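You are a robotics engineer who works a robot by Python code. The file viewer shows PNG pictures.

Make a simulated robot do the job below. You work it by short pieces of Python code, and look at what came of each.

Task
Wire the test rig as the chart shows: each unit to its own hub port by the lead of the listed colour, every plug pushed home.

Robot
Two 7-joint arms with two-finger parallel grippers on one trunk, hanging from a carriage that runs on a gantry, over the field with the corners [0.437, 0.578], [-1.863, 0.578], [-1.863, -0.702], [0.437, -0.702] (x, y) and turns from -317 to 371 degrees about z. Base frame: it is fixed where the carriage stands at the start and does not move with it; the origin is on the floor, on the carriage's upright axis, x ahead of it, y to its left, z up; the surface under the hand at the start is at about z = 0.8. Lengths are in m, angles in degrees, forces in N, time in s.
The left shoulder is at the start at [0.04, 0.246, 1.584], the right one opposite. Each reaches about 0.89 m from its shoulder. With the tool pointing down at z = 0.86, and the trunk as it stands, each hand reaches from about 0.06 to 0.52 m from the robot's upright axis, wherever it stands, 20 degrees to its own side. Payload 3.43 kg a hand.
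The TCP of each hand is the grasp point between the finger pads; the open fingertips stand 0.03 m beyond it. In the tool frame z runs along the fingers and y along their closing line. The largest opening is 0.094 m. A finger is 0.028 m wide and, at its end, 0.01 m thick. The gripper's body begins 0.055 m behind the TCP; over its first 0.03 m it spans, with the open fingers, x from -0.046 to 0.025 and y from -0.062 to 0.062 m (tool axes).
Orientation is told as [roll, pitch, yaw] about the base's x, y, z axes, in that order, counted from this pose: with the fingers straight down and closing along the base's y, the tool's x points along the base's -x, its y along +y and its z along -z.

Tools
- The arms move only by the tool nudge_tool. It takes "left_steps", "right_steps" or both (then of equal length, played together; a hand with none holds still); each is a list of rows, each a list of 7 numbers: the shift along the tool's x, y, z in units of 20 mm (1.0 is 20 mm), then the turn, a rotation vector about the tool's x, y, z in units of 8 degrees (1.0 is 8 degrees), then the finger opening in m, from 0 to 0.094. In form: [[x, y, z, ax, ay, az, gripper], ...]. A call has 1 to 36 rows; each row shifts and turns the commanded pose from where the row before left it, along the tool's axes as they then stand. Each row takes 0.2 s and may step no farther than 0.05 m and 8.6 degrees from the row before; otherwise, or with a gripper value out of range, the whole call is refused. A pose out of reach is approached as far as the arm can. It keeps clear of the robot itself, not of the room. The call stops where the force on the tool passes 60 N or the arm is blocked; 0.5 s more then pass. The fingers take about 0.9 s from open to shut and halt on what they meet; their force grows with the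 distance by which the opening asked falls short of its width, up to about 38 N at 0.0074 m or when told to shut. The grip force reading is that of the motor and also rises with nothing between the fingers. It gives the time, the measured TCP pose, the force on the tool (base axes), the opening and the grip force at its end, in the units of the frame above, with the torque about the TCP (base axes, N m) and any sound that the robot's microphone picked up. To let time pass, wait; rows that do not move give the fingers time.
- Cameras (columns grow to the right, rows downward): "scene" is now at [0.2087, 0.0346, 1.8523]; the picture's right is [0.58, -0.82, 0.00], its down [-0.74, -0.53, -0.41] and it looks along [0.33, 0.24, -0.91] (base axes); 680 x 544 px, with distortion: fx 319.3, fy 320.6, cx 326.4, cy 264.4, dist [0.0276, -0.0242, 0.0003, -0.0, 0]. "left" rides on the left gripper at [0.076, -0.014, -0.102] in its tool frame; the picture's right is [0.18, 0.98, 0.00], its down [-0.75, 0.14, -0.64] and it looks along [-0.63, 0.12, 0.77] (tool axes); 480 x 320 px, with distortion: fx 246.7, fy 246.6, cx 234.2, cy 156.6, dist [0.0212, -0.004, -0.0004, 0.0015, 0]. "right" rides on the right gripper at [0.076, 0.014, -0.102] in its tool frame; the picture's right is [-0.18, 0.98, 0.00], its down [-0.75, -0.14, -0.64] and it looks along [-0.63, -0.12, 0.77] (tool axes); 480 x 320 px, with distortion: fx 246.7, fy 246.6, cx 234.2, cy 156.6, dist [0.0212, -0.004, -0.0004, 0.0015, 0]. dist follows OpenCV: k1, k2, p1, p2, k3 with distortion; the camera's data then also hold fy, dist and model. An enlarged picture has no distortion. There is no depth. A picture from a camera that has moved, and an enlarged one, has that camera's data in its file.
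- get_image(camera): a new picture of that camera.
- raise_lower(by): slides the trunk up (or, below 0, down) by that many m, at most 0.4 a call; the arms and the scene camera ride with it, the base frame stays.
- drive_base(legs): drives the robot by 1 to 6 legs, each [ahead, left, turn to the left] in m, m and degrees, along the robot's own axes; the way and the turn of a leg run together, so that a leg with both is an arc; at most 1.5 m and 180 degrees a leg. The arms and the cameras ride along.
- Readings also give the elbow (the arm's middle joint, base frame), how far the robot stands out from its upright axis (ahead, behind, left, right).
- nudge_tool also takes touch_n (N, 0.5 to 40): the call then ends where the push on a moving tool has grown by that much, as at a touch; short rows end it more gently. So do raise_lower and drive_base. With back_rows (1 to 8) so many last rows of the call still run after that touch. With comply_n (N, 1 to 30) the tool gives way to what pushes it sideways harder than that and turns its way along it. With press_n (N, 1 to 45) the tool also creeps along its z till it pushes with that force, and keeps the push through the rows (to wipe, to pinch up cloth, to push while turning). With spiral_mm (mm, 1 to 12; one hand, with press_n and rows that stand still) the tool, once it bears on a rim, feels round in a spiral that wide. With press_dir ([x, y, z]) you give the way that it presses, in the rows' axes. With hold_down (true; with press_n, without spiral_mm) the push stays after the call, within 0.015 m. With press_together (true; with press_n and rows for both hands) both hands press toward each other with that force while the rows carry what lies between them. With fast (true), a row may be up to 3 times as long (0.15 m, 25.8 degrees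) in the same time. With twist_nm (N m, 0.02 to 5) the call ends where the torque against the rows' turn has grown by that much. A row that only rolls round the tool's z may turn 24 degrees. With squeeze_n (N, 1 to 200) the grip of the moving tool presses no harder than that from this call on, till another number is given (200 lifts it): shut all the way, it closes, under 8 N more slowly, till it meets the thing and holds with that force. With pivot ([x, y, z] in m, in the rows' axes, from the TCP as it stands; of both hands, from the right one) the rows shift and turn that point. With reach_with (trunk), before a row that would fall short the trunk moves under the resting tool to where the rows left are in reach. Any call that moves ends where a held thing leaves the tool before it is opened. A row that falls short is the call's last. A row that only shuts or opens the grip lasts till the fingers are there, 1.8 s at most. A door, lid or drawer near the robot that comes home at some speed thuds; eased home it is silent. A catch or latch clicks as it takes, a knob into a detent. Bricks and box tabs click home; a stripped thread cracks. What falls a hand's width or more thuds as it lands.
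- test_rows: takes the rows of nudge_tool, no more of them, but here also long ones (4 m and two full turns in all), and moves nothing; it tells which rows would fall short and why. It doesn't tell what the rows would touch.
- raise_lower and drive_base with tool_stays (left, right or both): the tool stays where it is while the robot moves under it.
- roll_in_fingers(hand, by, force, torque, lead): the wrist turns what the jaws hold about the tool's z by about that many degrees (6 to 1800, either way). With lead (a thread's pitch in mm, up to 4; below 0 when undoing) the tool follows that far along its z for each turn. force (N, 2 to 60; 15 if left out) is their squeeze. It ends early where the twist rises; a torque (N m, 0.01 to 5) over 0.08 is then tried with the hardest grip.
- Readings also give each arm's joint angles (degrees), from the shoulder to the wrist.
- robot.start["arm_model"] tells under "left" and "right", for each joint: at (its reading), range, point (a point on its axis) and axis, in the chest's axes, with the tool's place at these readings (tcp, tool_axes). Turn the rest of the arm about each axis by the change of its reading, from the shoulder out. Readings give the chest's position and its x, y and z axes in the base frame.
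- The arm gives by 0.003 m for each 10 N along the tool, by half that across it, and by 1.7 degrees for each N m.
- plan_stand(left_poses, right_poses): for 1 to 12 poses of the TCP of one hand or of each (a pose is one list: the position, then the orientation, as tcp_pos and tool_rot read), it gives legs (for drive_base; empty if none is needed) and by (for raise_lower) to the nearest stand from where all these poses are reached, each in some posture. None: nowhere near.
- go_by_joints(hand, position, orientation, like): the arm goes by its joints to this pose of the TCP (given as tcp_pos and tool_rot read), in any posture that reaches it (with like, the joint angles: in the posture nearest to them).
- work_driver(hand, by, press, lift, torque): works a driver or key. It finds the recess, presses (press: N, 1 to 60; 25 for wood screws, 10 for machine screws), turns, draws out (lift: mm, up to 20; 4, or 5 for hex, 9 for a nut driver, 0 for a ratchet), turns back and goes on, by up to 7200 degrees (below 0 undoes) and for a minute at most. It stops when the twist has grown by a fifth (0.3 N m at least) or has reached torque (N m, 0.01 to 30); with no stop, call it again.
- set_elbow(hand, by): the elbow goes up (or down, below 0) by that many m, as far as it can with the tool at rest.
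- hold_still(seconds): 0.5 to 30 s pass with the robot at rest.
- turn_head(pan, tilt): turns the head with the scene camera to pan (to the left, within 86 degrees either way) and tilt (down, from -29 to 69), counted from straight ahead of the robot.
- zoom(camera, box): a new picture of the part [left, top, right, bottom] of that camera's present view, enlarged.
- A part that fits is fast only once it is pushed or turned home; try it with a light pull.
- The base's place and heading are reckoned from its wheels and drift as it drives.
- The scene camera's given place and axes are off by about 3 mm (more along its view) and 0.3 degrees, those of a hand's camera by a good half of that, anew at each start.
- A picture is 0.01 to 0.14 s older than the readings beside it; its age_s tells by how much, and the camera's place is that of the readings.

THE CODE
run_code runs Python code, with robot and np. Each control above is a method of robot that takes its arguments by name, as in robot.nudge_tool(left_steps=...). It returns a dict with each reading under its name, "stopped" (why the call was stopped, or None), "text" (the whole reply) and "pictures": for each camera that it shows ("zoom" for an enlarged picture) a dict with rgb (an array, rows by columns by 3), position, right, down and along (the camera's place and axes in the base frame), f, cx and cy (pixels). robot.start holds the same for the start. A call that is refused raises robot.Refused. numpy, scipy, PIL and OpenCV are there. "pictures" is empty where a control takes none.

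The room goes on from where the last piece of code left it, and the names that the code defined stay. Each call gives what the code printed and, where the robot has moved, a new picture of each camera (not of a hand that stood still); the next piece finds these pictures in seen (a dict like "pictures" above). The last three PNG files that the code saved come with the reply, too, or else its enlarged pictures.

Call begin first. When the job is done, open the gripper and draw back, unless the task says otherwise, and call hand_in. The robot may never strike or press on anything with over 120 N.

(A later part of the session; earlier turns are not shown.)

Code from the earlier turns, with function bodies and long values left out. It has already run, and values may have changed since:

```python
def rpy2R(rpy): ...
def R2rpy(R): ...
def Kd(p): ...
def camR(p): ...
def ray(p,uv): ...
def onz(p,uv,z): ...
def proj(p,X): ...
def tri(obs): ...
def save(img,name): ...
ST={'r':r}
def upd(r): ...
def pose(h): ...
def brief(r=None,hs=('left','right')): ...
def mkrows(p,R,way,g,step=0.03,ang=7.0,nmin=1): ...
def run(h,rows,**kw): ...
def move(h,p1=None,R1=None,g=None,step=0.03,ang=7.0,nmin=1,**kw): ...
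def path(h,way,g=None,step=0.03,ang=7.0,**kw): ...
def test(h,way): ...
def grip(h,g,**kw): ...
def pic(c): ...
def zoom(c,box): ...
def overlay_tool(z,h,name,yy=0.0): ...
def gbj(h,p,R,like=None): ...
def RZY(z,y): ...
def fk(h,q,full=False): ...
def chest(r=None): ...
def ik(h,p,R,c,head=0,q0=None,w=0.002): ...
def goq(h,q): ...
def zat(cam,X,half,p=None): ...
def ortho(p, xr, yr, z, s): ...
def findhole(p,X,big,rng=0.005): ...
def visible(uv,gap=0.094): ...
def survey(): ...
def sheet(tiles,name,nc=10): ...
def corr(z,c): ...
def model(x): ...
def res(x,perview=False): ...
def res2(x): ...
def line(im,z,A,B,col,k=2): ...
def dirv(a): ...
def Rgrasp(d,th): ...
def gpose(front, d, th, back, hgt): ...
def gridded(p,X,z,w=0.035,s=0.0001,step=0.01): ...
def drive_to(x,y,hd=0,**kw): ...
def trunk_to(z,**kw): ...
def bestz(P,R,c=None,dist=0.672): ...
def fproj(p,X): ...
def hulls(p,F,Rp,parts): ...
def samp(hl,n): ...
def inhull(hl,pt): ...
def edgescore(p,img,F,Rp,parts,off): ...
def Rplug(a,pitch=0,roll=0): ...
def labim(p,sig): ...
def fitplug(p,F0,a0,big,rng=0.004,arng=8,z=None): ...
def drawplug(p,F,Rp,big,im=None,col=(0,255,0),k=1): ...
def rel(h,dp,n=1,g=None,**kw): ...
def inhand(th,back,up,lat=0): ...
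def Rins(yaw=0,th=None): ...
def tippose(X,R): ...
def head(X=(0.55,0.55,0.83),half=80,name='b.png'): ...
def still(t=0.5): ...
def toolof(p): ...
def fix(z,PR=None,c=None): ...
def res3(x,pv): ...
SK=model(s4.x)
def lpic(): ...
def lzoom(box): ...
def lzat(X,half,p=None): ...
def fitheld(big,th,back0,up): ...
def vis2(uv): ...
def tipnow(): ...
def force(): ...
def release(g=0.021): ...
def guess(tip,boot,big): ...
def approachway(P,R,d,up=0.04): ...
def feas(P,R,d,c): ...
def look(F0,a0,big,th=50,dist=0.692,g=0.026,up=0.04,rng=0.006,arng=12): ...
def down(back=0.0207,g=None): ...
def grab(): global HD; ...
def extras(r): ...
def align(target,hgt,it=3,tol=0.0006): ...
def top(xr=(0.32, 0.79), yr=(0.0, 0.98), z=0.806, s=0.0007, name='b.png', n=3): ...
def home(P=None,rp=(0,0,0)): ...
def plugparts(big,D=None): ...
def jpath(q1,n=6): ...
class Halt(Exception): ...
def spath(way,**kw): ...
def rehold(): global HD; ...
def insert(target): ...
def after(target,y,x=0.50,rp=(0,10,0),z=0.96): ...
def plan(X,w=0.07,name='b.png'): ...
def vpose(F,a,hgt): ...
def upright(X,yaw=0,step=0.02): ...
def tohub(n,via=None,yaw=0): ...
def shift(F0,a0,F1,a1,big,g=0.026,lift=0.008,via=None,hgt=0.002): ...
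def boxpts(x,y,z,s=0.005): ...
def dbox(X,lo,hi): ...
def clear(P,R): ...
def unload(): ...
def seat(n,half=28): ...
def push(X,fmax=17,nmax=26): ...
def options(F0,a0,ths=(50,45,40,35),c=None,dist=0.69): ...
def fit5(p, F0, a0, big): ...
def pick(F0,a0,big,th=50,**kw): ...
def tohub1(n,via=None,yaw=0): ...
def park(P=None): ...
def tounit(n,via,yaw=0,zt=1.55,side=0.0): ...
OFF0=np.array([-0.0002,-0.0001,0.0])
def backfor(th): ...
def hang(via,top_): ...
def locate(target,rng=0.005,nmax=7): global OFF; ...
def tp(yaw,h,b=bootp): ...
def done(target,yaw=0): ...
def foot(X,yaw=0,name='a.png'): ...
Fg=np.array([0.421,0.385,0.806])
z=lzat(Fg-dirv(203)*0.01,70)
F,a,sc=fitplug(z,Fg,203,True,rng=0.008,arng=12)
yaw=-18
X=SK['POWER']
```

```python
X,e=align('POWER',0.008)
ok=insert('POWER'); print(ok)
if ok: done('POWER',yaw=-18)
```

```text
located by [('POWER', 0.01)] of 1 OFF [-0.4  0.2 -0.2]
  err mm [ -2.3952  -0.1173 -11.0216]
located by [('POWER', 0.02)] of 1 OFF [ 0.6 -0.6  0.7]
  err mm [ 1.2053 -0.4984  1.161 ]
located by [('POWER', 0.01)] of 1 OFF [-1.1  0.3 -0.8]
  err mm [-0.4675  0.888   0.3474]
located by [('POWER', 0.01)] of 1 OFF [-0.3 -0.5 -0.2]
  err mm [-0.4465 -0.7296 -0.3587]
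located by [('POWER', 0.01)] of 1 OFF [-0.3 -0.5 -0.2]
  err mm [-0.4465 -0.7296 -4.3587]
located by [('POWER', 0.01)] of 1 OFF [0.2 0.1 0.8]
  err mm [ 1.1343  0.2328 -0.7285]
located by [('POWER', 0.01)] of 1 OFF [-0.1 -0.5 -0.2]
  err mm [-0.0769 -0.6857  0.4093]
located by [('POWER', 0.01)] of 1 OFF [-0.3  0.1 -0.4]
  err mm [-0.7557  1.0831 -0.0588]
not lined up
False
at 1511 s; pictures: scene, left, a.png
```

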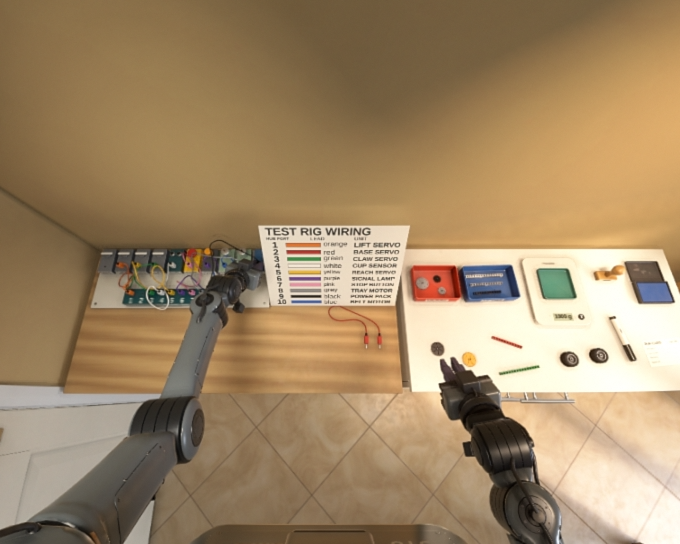

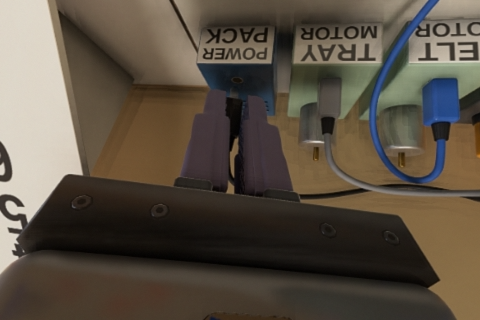

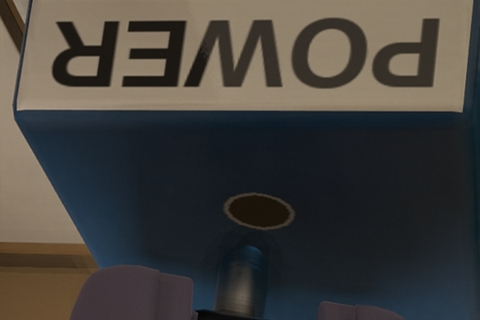

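```python
for i in range(4):
    X,T=locate('POWER',rng=0.004); e=X+[0,0,0.004]-tipnow(); print(e*1000)
    if np.linalg.norm(e[:2])<0.0006: break
    rel('left',e*0.55); still()
ok=insert('POWER'); print(ok)
if ok: done('POWER',yaw=-18)
```

```text
located by [('POWER', 0.01)] of 1 OFF [-0.3  0.1 -0.4]
[-0.7557  1.0831 -0.0588]
located by [('POWER', 0.0)] of 1 OFF [ 0.5 -0.   0.2]
[-0.0832 -0.2836  0.4921]
located by [('POWER', 0.0)] of 1 OFF [ 0.5 -0.   0.2]
  err mm [-0.0832 -0.2836  0.4921]
STOPPED stopped in row 5 (left hand): the force on the tool changed by as much as was asked; the commanded pose now lies on the row's line, as far along as the tool got
tip-X [-1.0623  0.7317 -0.4773] [-1.72 -0.06 -0.5 ]
1.3:(-1,-0,1) 1.9:(-2,-0,2) 2.3:(-3,-0,3) 3.4:(-3,-1,3) 3.7:(-3,0,5) 4.1:(-3,-1,6) 4.3:(-2,-1,7) 6.0:(-4,-1,10) 7.1:(-3,-1,8) 8.3:(-3,-1,8)* 10.6:(-5,-1,10) 10.6:(-7,-1,16) 10.6:(-9,-1,19)
heard [('heard', 'snap')] depth 10.6 of 9.5 gap 0.0107
OK
True
unloaded [ 1.21 -0.19  2.85]
no holes
at 1534 s; pictures: scene, left, a.png, c.png
```

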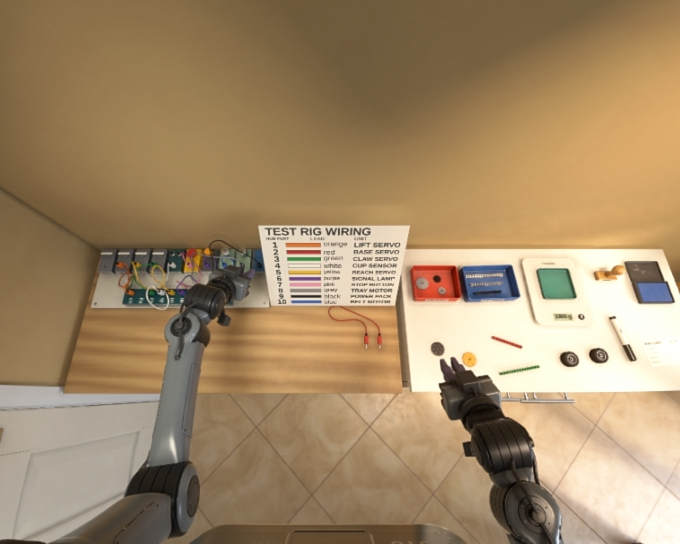

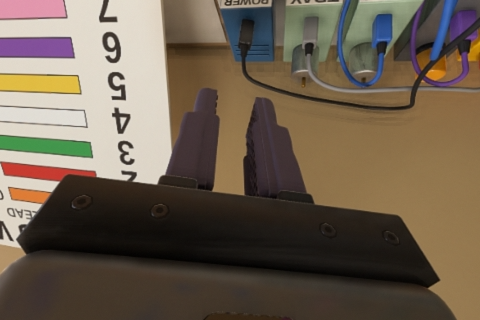

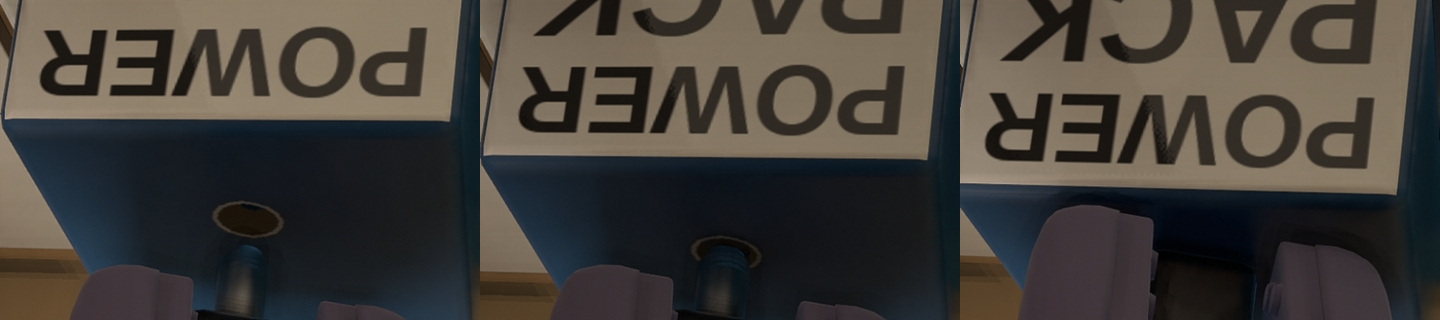

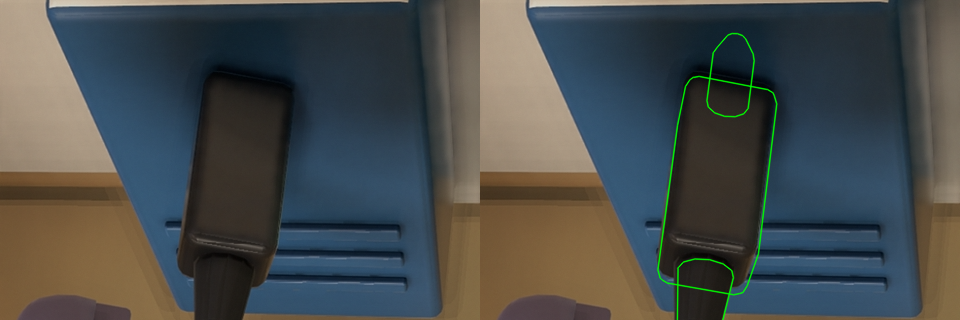

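```python
P,R=pose('left'); spath([(P+[-0.05,0.03,0.04],R),([0.48,0.46,1.03],rpy2R([0,-15,0]))]); park([0.38,0.42,1.02])
drive_to(0.112,0.0,0); still(); brief()
top(yr=(-0.15,0.45))
```

```text
left p [0.383  0.2424 1.0192] rot [0.0, -0.2, -0.5] F [0.03, -0.27, 0.12] M [0.01, -0.01, 0.01] gap 0.0207 0.0 q [-27.9, 0.5, -1.1, 118.7, -1.4, -90.6, 2.5] elb [0.0228, 0.2564, 1.2363]
right p [ 0.3621 -0.2607  1.1004] rot [-8.6, -37.4, 14.5] F [-0.03, 0.25, 0.18] M [0.0, 0.03, 0.01] gap 0.0123 0.2 q [-55.0, 12.7, -0.4, 137.1, 0.8, -44.0, 0.4] elb [-0.1022, -0.3127, 1.3341]
  base [0.1123, 0.0081, -0.4] chest [0.1099, 0.0041, 1.5508] t 1539.8 STOP: None
   stops so far 2
at 1540 s; pictures: scene, right, left, b.png
```

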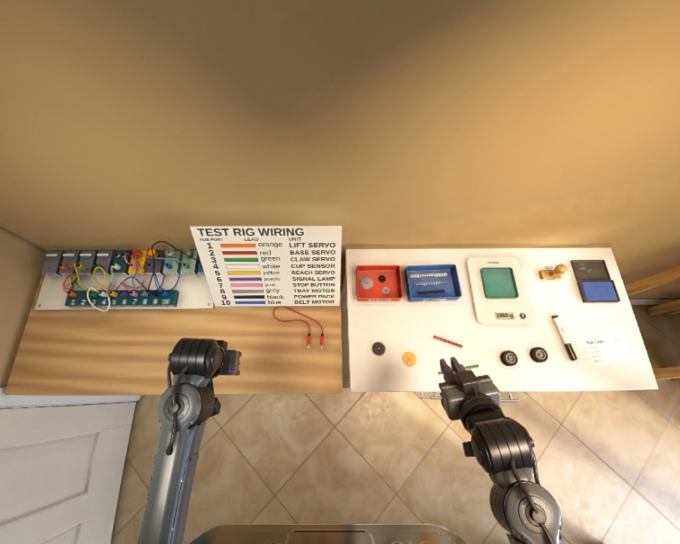

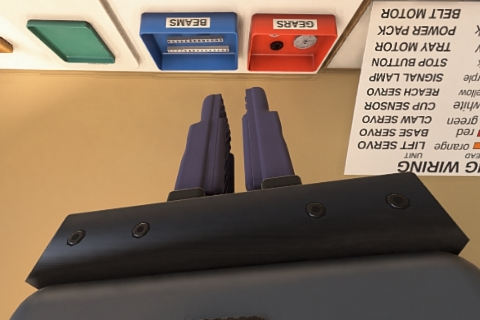

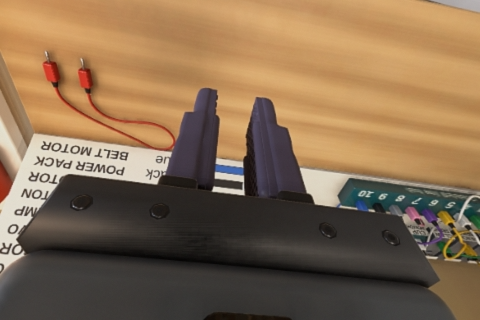

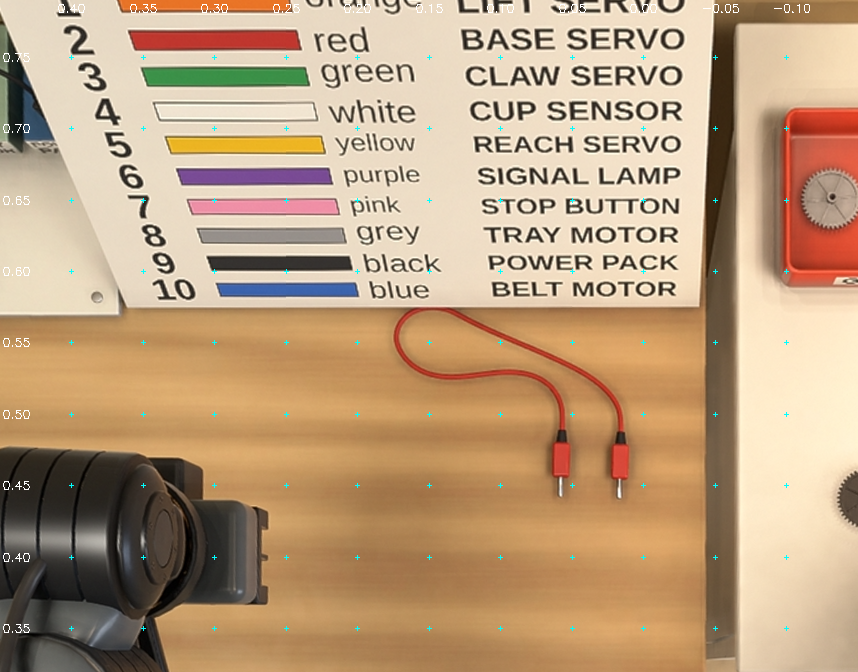

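```python
F0,a0=guess((0.443,0.057),(0.490,0.056),False); print(F0,a0,clear(*vpose(F0,a0,0.002)))
options(F0,a0,ths=(45,40,35))
F1=np.array([0.385,0.085,0.806]); a1=185; options(F1,a1,ths=(50,))
trunk_to(1.52); still()
F,a=shift(F0,a0,F1,a1,False)
```

```text
[0.457  0.0567 0.806 ] 178.7811247648687 {'hub': 369, 'units': 320, 'tops': 391, 'plugs': 340, 'chart': 102, 'wall': 254}
45 [0.1099 0.0041 1.4251] {'hub': 359, 'units': 280, 'tops': 348, 'plugs': 298, 'chart': 13, 'wall': 99} [  29.  -16.   -7.   32.    5. -107.   12.] left hand would fall short: row 4, 5 (row 4: the arm would meet the robot's body; short by
40 [0.1099 0.0041 1.4507] {'hub': 360, 'units': 284, 'tops': 351, 'plugs': 301, 'chart': 31, 'wall': 111} [  27.  -15.   -8.   32.    5. -100.   12.] every row is in reach
35 [0.1099 0.0041 1.4752] {'hub': 361, 'units': 288, 'tops': 355, 'plugs': 305, 'chart': 44, 'wall': 125} [ 26. -15.  -9.  32.   5. -94.  12.] every row is in reach
50 [0.1099 0.0041 1.4829] {'hub': 325, 'units': 265, 'tops': 326, 'plugs': 278, 'chart': 50, 'wall': 159} [  21.  -13.   -2.   32.    5. -103.   11.] left hand would fall short: row 4 (row 4: the arm would meet the robot's body; short by 0.
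fit [0.458  0.0599 0.806 ] 177.9 2.6
gap 0.0109
pull [ 0.13 -0.04  0.43]
now [0.3875 0.0884 0.806 ] 170.7 2.54
at 1556 s; pictures: scene, right, left, a.png, d.png
```

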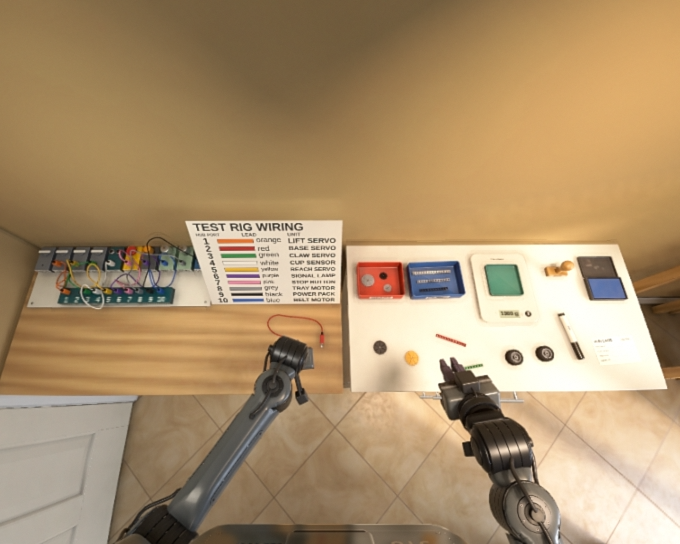

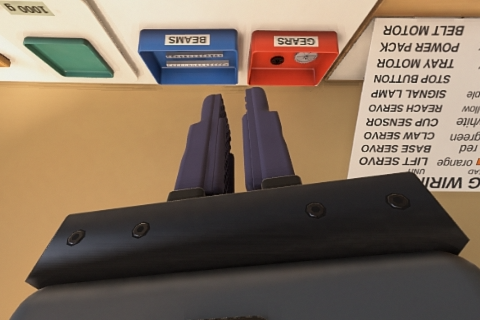

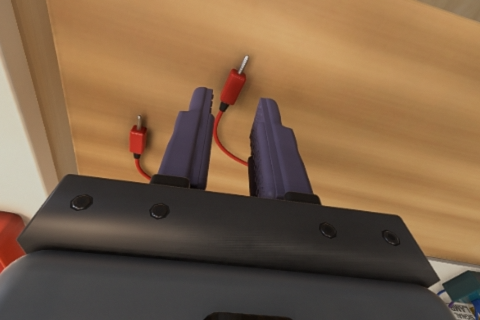

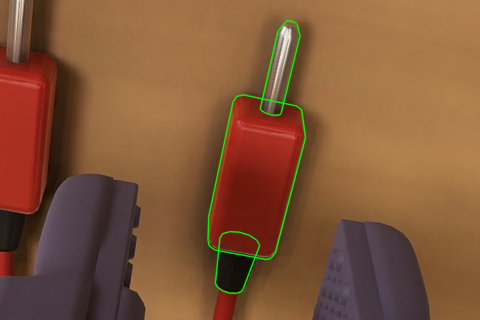

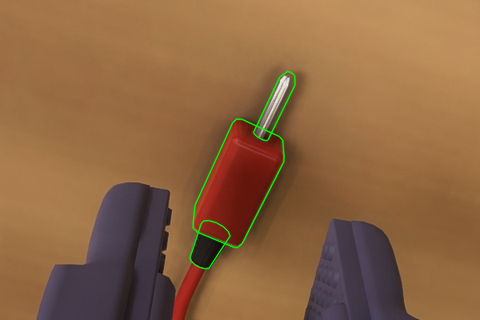

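```python
options(F,a,ths=(50,45,40))
for cy in (-0.06,-0.12): 
    P,R=gpose(F,dirv(a),50,backfor(50),0); cc=np.r_[0.11,cy,0]; cc[2]=bestz(P,R,cc,0.69); print(cc,ik('left',P,R,cc))
print(ST['r']['text'][-900:])
```

```text
50 [0.1098 0.004  1.4687] {'hub': 350, 'units': 292, 'tops': 363, 'plugs': 312, 'chart': 50, 'wall': 158} [  22.  -13.  -12.   32.    2. -106.    9.] every row is in reach
45 [0.1098 0.004  1.4921] {'hub': 351, 'units': 295, 'tops': 365, 'plugs': 315, 'chart': 67, 'wall': 169} [  21.  -13.  -13.   32.    2. -100.    8.] every row is in reach
40 [0.1098 0.004  1.5147] {'hub': 352, 'units': 300, 'tops': 369, 'plugs': 318, 'chart': 85, 'wall': 183} [ 19. -12. -14.  32.   2. -93.   8.] every row is in reach
[ 0.11   -0.06    1.4882] (array([  21.,   -8.,  -10.,   32.,    0., -104.,    5.]), 0.0, 0.0, array([0.3 , 0.13, 1.19]))
[ 0.11   -0.12    1.4989] (array([  21.,   -3.,   -8.,   32.,   -1., -103.,    1.]), 0.0, 0.0, array([0.3 , 0.1 , 1.19]))
t_tool_rot: [0.0, 0.0, 4.9]
left_wrist_force: [1.3, -0.5, -1.4]
left_mean force: [0.03, 0.04, 0.11]
left_moment: [0.0, 0.01, -0.04]
left_finger_gap: 0.026
left_finger_force: 0.1
left_joint angles: [-12.9, 4.4, -32.1, 89.8, 13.1, -76.2, 24.8]
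left_elbow: [0.1017, 0.2616, 1.1838]
right_tcp_pos: [0.3614, -0.2618, 1.0714]
right_tool_rot: [-8.6, -37.4, 14.5]
right_wrist_force: [0.5, 0.5, -0.3]
right_mean force: [-0.02, 0.33, -0.15]
right_moment: [-0.03, 0.0, 0.0]
right_finger_gap: 0.0123
right_finger_force: 0.0
right_joint angles: [-54.9, 12.6, -0.4, 136.6, 0.8, -43.6, 0.3]
right_elbow: [-0.1041, -0.315, 1.3073]
trunk travel left (down, up): [-0.673, 0.108]
robot x, y, heading: [0.1087, 0.0065, -0.1]
stands out: [0.335, 0.286, 0.326, 0.381]
chest position: [0.1098, 0.004, 1.5224]
chest axes: [[1.0, -0.0055, 0.0], [0.0055, 1.0, 0.0], [0.0, 0.0, 1.0]]
head pan, tilt: [0.1, 68.8]
stops so far: 2
at 1556 s; pictures: scene
```

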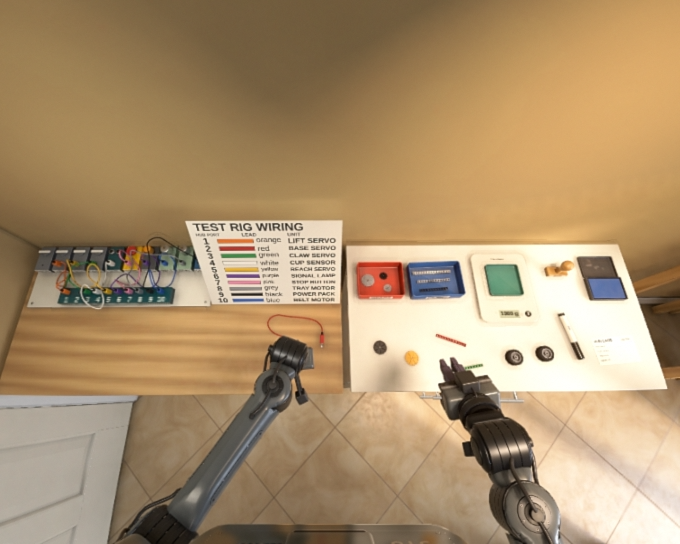

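```python
ps=robot.get_image(camera='scene')['pictures']['scene']; pr=robot.get_image(camera='right')['pictures']['right']
def tri(obs):
    A=np.zeros((3,3)); b=np.zeros(3)
    for p,uv in obs:
        v=ray(p,np.array(uv,float)); v=v/np.linalg.norm(v); M=np.eye(3)-np.outer(v,v); A+=M; b+=M@p['position']
    return np.linalg.solve(A,b)
print(tri([(ps,(369,281)),(pr,(308,58))]), tri([(ps,(383,276)),(pr,(277,59))]), pr['position'])
```

```text
[ 0.637  -0.1284  0.837 ] [ 0.6592 -0.1776  0.8235] [ 0.2376 -0.2633  1.1026]
at 1556 s; pictures: none, as the robot has not moved
```

```python
pick(F,a,False,th=48)
```

```text
left p [0.4219 0.0825 0.8729] rot [0.1, 48.0, -9.0] F [0.22, 0.02, 0.16] M [0.0, 0.02, -0.04] gap 0.026 0.1 q [29.4, -11.5, -5.0, 17.4, -34.8, -97.5, 41.1] elb [0.3387, 0.1778, 1.2477]
  base [0.1087, 0.0065, -0.1] chest [0.109, 0.0054, 1.5201] t 1561.0 STOP: None
   stops so far 2
fit [0.3883 0.0875 0.806 ] 170.9 2.56
{'hub': 351, 'units': 293, 'tops': 364, 'plugs': 313, 'chart': 56, 'wall': 161}
corner [0.409  0.0848 0.8001] F [-0.08 -0.4   0.29] touch
fit [0.3872 0.088  0.8061] 171.0 2.34 back 22.0 side -0.2
gap 0.0108 37.8 [ 0.53  0.17 -0.14]
gap 0.0108 [-0.42  0.54 -0.26] th 48.00007857500742
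held: back 20.6 lat -0.0 score 0.91
at 1569 s; pictures: scene, left, a.png, b.png, c.png
```

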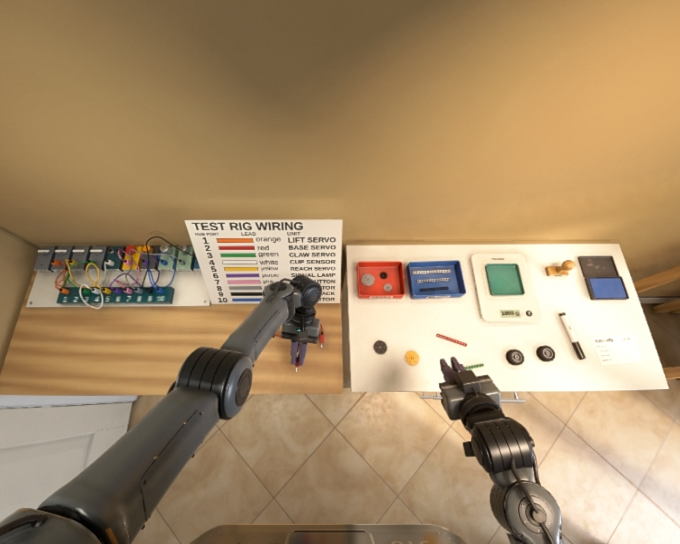

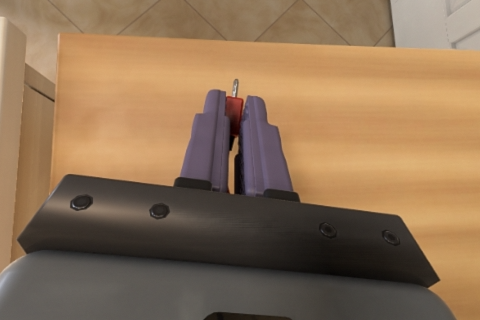

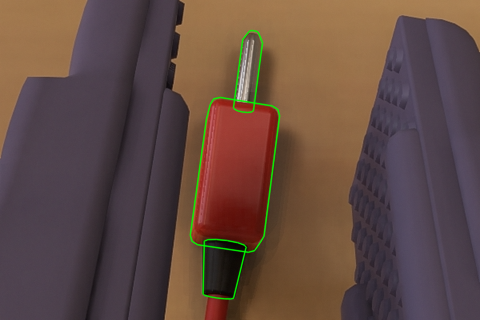

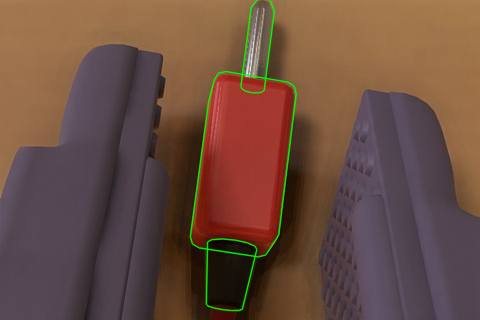

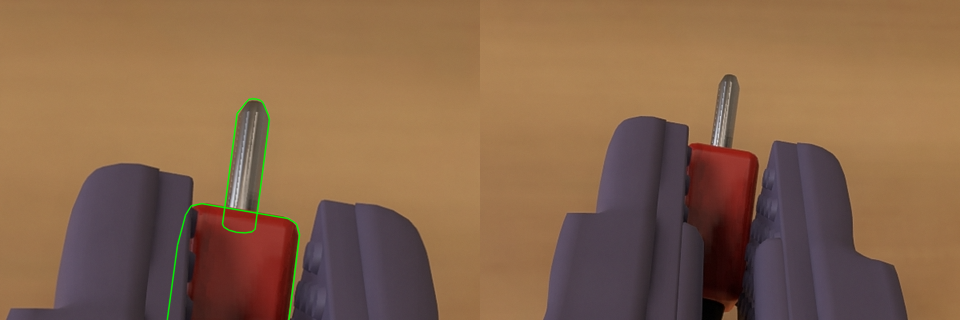

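```python
upright([0.47,0.27,0.90]); brief(hs=['left'])
r=drive_to(0.112,0.18,0); still(); brief(hs=['left']); top(yr=(-0.05,0.65))
```

```text
tip min z on the way 0.810
left p [0.4446 0.2711 0.9452] rot [-0.1, -42.2, 0.1] F [0.12, -0.13, -0.01] M [-0.01, 0.01, 0.03] gap 0.0108 38.0 q [-33.8, 14.0, -8.1, 104.7, 5.4, -28.3, 13.3] elb [-0.0041, 0.3283, 1.2413]
  base [0.1087, 0.0066, -0.1] chest [0.1099, 0.0047, 1.5338] t 1576.4 STOP: None
   stops so far 2
left p [0.4475 0.4456 0.9454] rot [0.0, -42.3, 0.3] F [0.13, 0.08, -0.24] M [-0.06, 0.02, 0.02] gap 0.0108 38.5 q [-33.7, 14.0, -8.1, 104.7, 5.4, -28.3, 13.3] elb [-0.0005, 0.502, 1.2456]
  base [0.1108, 0.1782, -0.2] chest [0.1137, 0.1772, 1.5349] t 1578.8 STOP: None
   stops so far 2
at 1579 s; pictures: scene, right, left, b.png
```

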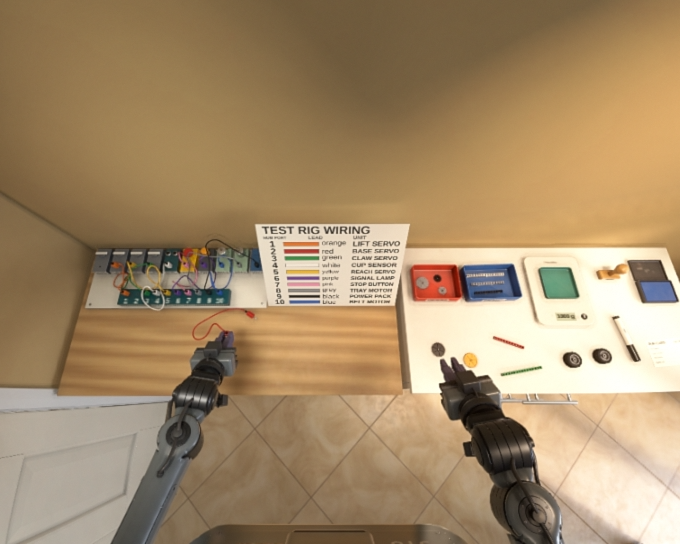

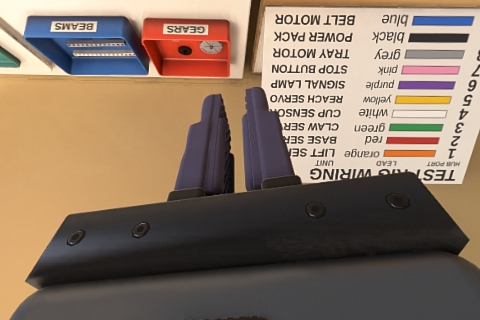

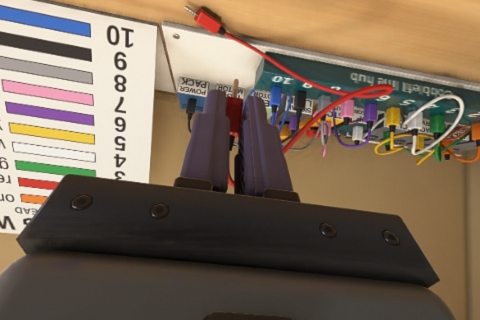

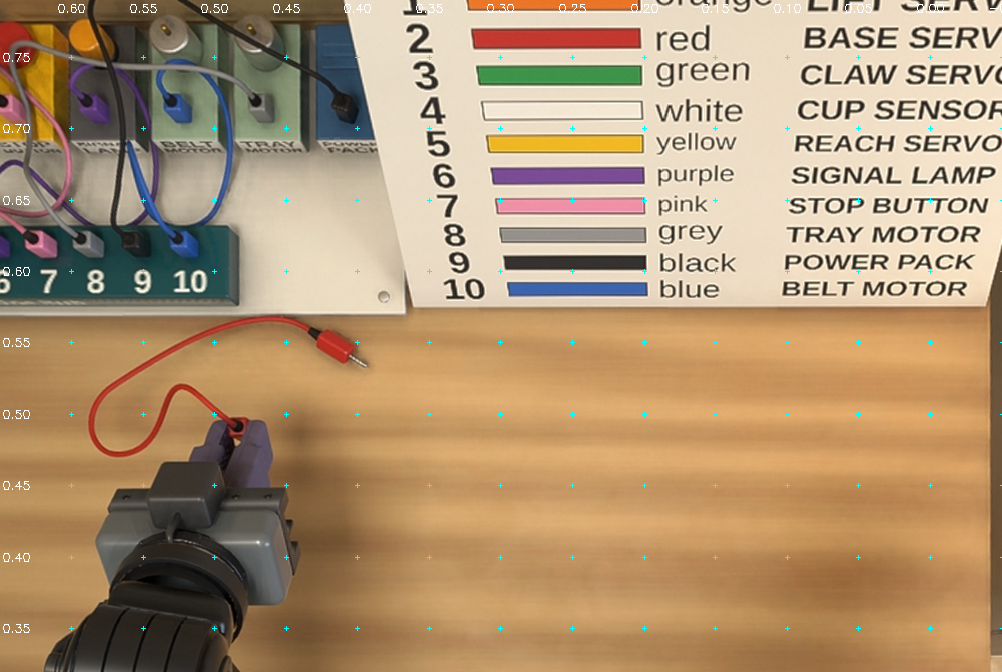

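```python
spath([tippose([0.44,0.50,0.90],Rins())],step=0.006); still()
r=drive_to(0.112,0.37,0,touch_n=8); still(); brief(hs=['left']); top(yr=(0.3,0.98))
```

```text
left p [0.4135 0.6896 0.9466] rot [-0.1, -41.9, 0.1] F [-0.07, 0.25, -0.28] M [-0.01, 0.01, -0.02] gap 0.0108 38.2 q [-39.9, 19.4, -1.7, 106.2, -1.1, -24.0, 19.9] elb [-0.0287, 0.7242, 1.2701]
  base [0.1125, 0.3693, 0.1] chest [0.1138, 0.3666, 1.5343] t 1586.8 STOP: None
   stops so far 2
at 1588 s; pictures: scene, right, left, b.png
```

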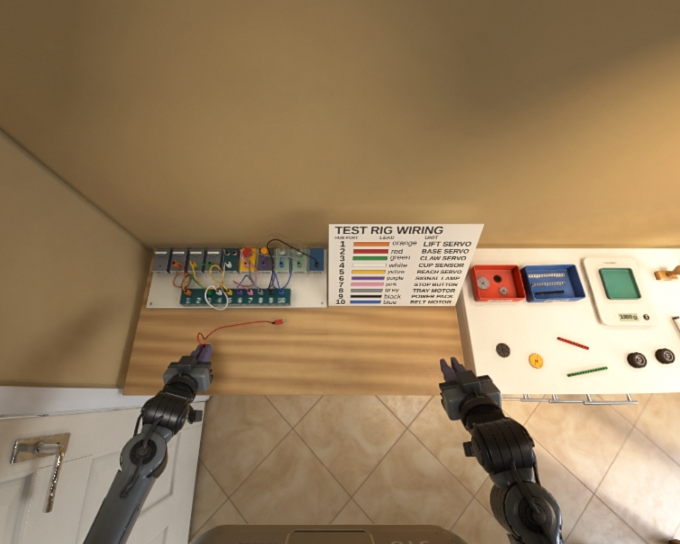

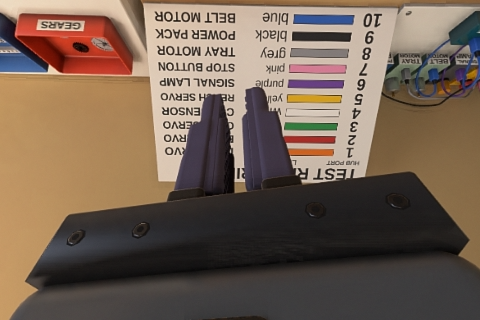

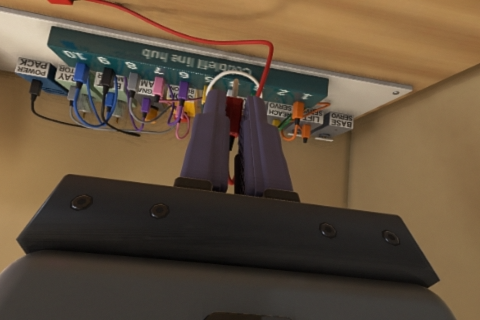

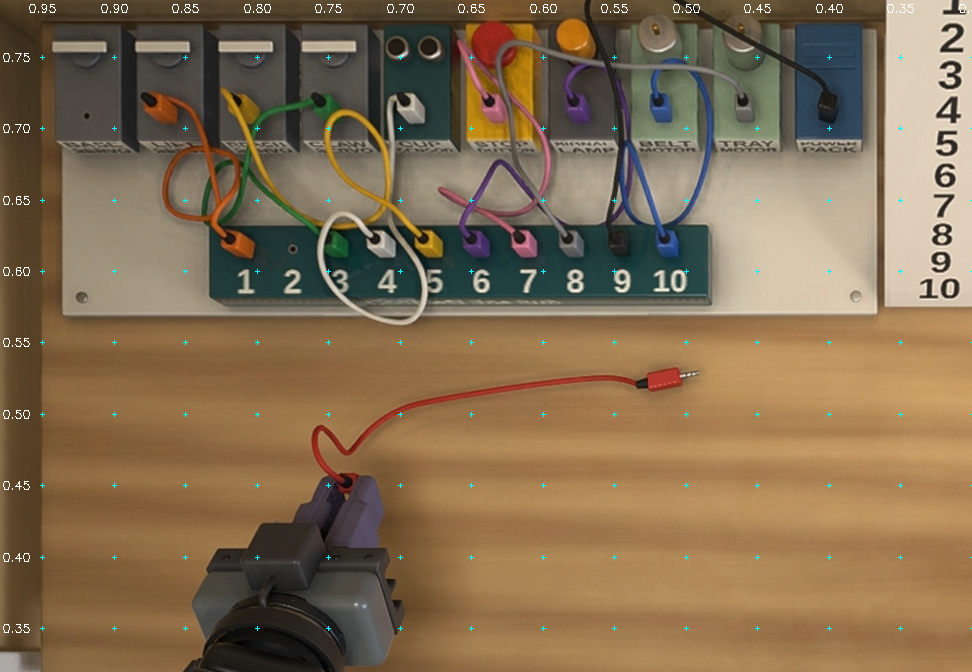

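```python
spath([tippose([0.46,0.85,0.90],Rins(10))],step=0.006); still(); brief(hs=['left']); top(yr=(0.45,0.98))
```

```text
left p [0.4353 0.8477 0.9469] rot [0.3, -41.8, 9.9] F [-0.19, -0.02, -0.31] M [-0.02, -0.01, 0.03] gap 0.0108 38.1 q [-35.9, 27.0, 12.1, 95.5, -12.2, -19.7, 34.7] elb [0.003, 0.772, 1.2741]
  base [0.1125, 0.3694, 0.1] chest [0.1138, 0.3667, 1.5343] t 1594.2 STOP: None
   stops so far 2
at 1595 s; pictures: scene, left, b.png
```

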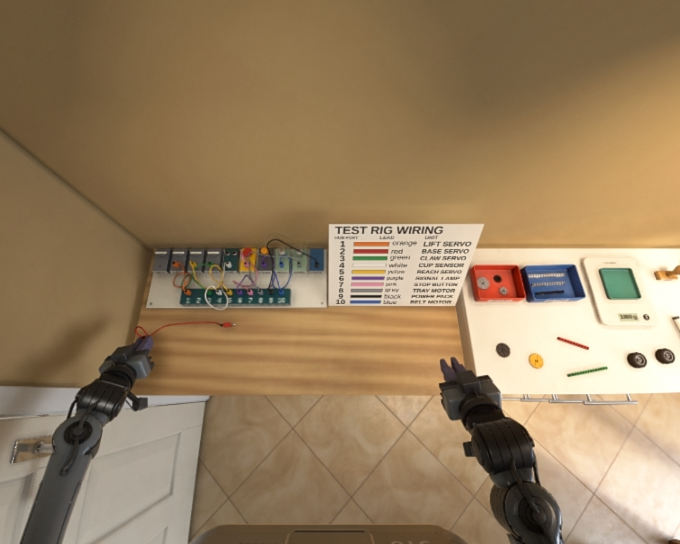

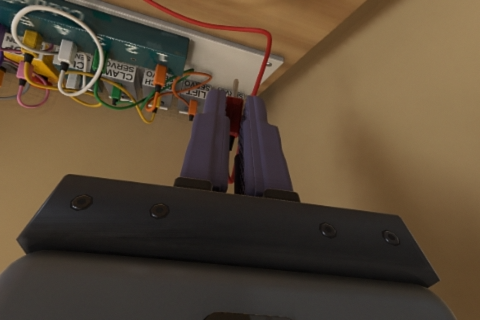

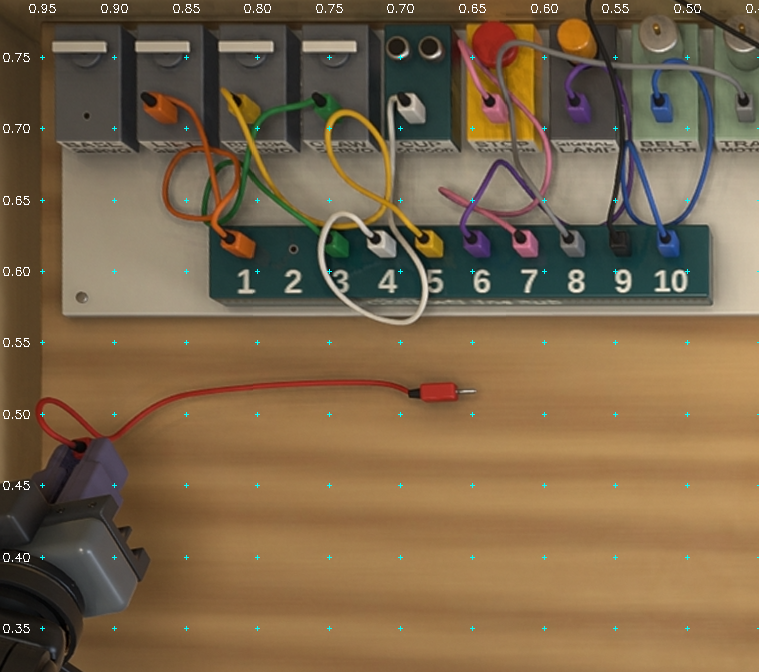

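```python
X=SK['h2']
spath([tippose([0.53,0.83,0.94],Rins(5)),tippose([0.59,0.80,0.93],Rins(0)),tippose(X+[-0.005,0.003,0.06],Rins(0))],step=0.008); still(); brief(hs=['left'])
save(rehold(),'a.png'); head((0.58,0.78,0.83),70,'b.png')
```

```text
left p [0.5795 0.7673 0.9447] rot [-0.3, -42.2, 0.3] F [-0.46, -0.15, 0.02] M [0.06, -0.01, 0.01] gap 0.0108 38.0 q [-11.9, 26.3, -1.2, 84.1, -15.9, -26.0, 29.7] elb [0.121, 0.7608, 1.2291]
  base [0.1125, 0.3694, 0.1] chest [0.1138, 0.3667, 1.5343] t 1601.9 STOP: None
   stops so far 2
held: back 20.5 lat -0.0 score 0.82
at 1602 s; pictures: scene, left, a.png, b.png
```

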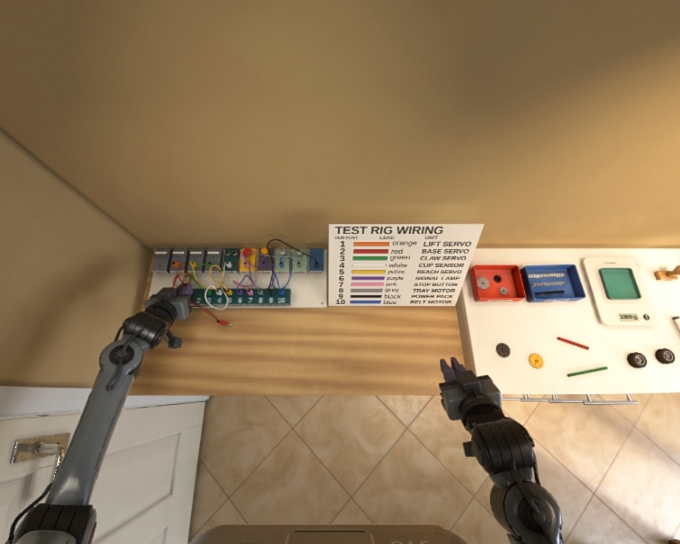

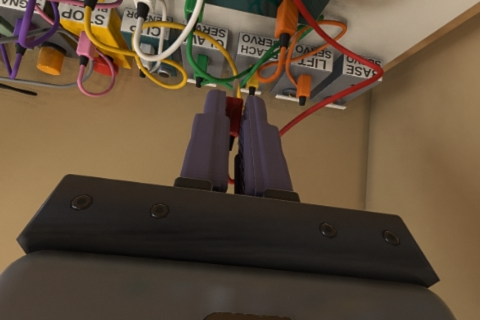

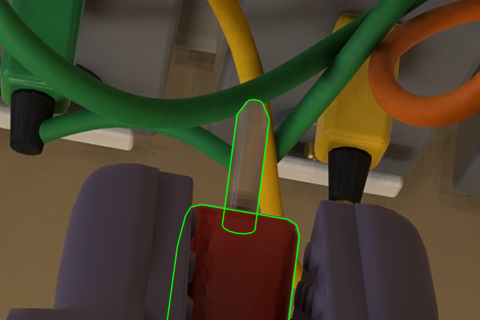

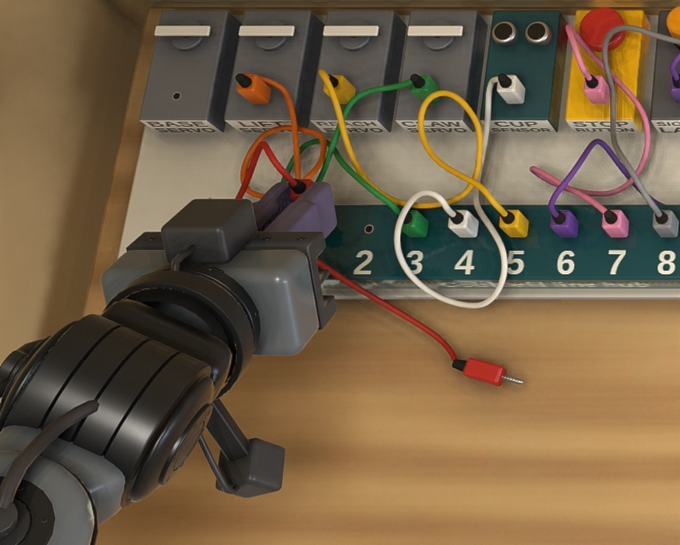

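```python
OFF=OFF0.copy(); spath([tippose(SK['h2']+[0,0,0.018],Rins(0))],step=0.006,touch_n=5); still()
X,e=align('h2',0.008); foot(X)
```

```text
located by [('h2', 0.01), ('BASE', 0.01)] of 2 OFF [ 0.1 -0.4  0.3]
  err mm [-0.6708  0.1439 -8.6622]
located by [('h2', 0.03), ('BASE', 0.03)] of 2 OFF [-1.  -0.3  0.6]
  err mm [ 0.917   0.8792 -0.141 ]
located by [('h2', 0.03), ('BASE', 0.02)] of 2 OFF [-0.6 -0.6 -0.4]
  err mm [-0.4412 -0.2176  1.0186]
at 1607 s; pictures: scene, left, a.png
```

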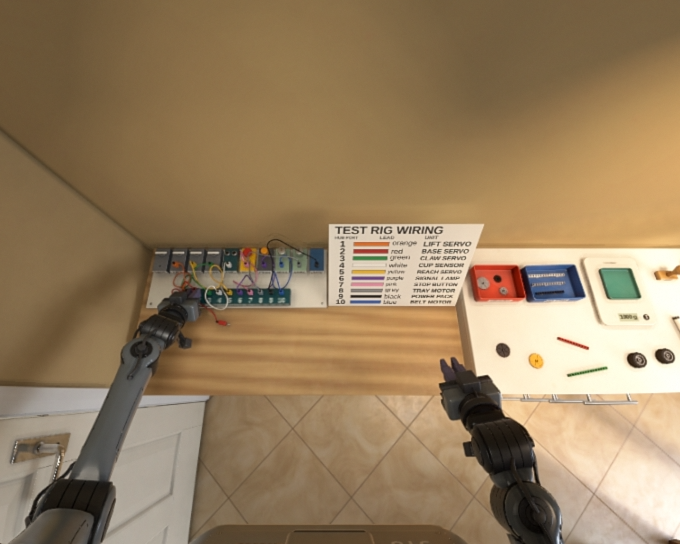

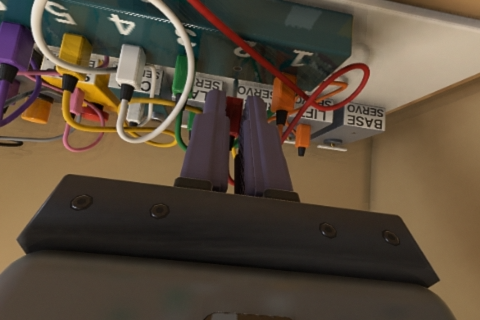

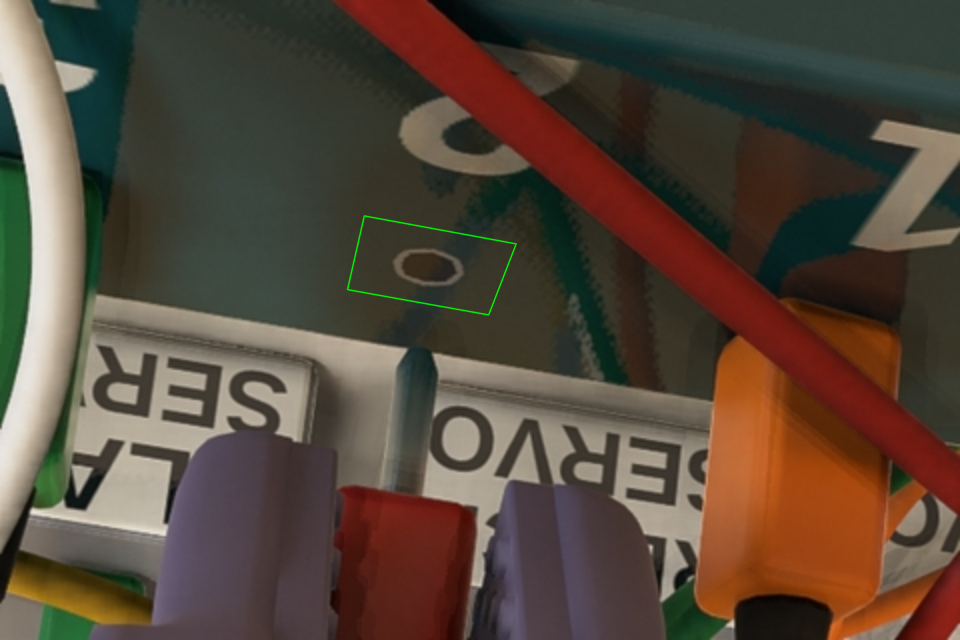

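```python
def align(target,hgt,it=5,tol=0.0006):
    for i in range(it+1):
        X,T=locate(target,rng=0.004 if i else 0.006)
        e=X+[0,0,hgt]-tipnow(); print('  err mm',e*1000)
        if (np.linalg.norm(e[:2])<tol and abs(e[2])<0.0012) or i==it: break
        k=1.0 if np.linalg.norm(e)>0.0025 else 0.6
        rel('left',e*k,n=max(1,int(np.linalg.norm(e)/0.005)+1)); still()
    return X,e
ok=insert('h2'); print(ok)
if ok: done('h2')
```

```text
located by [('h2', 0.03), ('BASE', 0.02)] of 2 OFF [-0.6 -0.6 -0.4]
  err mm [-0.4412 -0.2176 -2.9814]
located by [('h2', 0.04), ('BASE', 0.02)] of 2 OFF [-0.8 -0.3  0.3]
  err mm [ 1.0019 -0.0195 -1.0282]
located by [('h2', 0.02), ('BASE', 0.02)] of 2 OFF [ 0.5 -0.6 -0.7]
  err mm [-0.5213 -0.1389  0.2801]
located by [('h2', 0.02), ('BASE', 0.02)] of 2 OFF [ 0.6 -0.6 -0.7]
  err mm [-0.4861 -0.1739  0.2801]
located by [('h2', 0.02), ('BASE', 0.02)] of 2 OFF [ 0.5 -0.6 -0.7]
  err mm [-0.5212 -0.1739  0.2801]
located by [('h2', 0.03), ('BASE', 0.01)] of 2 OFF [0.3 0.  0.4]
  err mm [-0.0388  0.9725  0.1568]
tip-X [-1.9782 -0.6639 -2.0135] [0.86 0.47 0.23]
2.7:(1,0,0) 4.7:(0,-0,2) 5.9:(-1,-1,4) 5.3:(1,-0,2) 7.9:(1,-1,3) 8.6:(-1,-0,6) 8.9:(-2,-1,8) 10.6:(-3,-1,9) 12.1:(-2,-1,8) 14.0:(-2,-1,8)* 14.3:(-3,-1,10) 14.4:(-4,-2,14) 14.3:(-6,-2,18)
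heard [('heard', 'snap')] depth 14.3 of 14.0 gap 0.0108
OK
True
unloaded [ 1.4  -0.41  2.44]
located by [('BASE', 0.01)] of 1 OFF [ 0.3 -0.2 -0.3]
at 1635 s; pictures: scene, left, a.png, c.png
```

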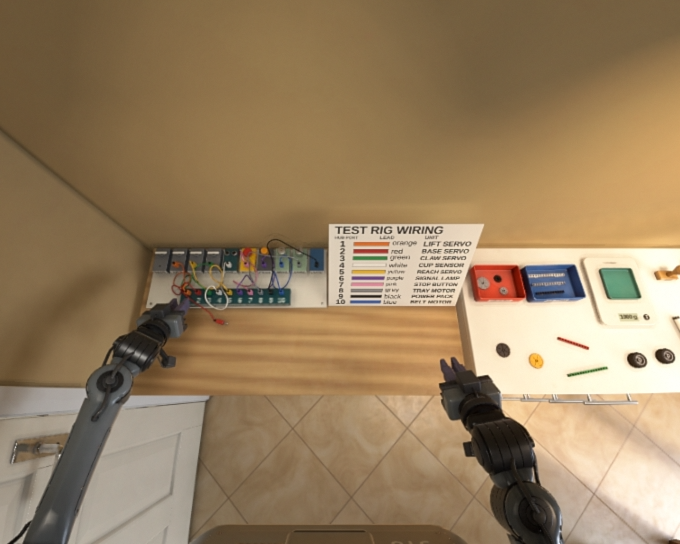

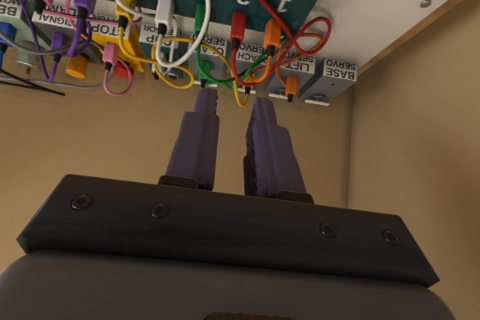

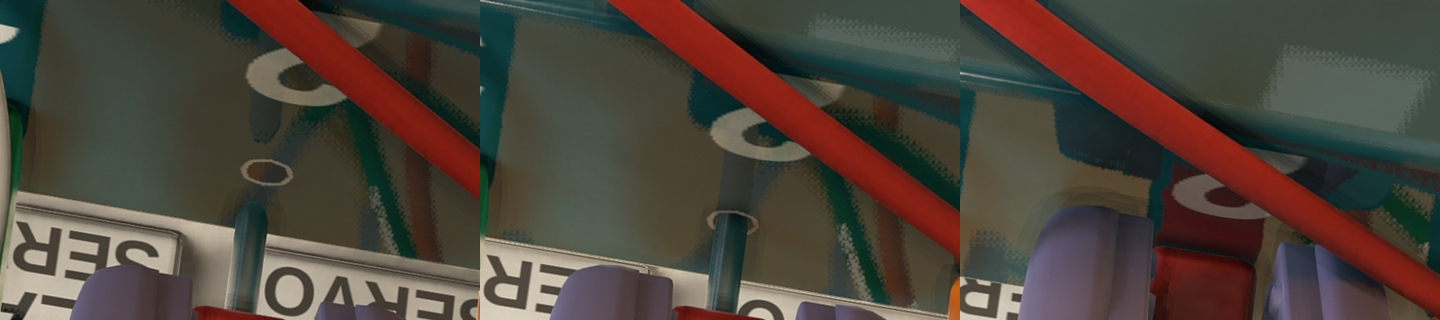

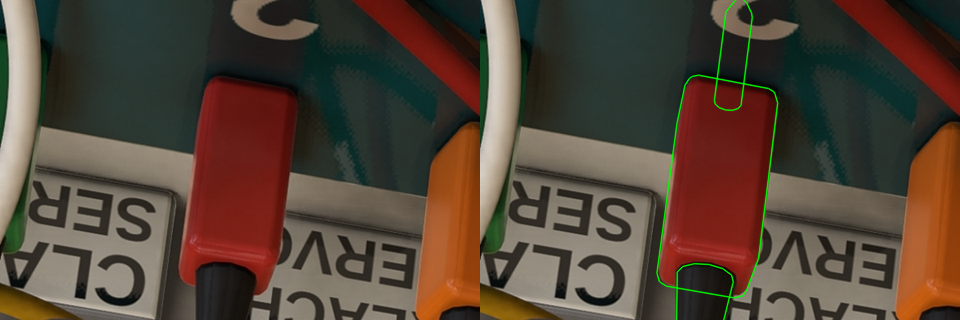

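```python
spath([([0.48,0.72,1.02],rpy2R([0,-15,0]))]); park([0.38,0.45,1.02]); top(yr=(0.45,0.98)); head((0.58,0.78,0.83),60,'a.png')
```

```text
at 1639 s; pictures: scene, left, b.png, a.png
```

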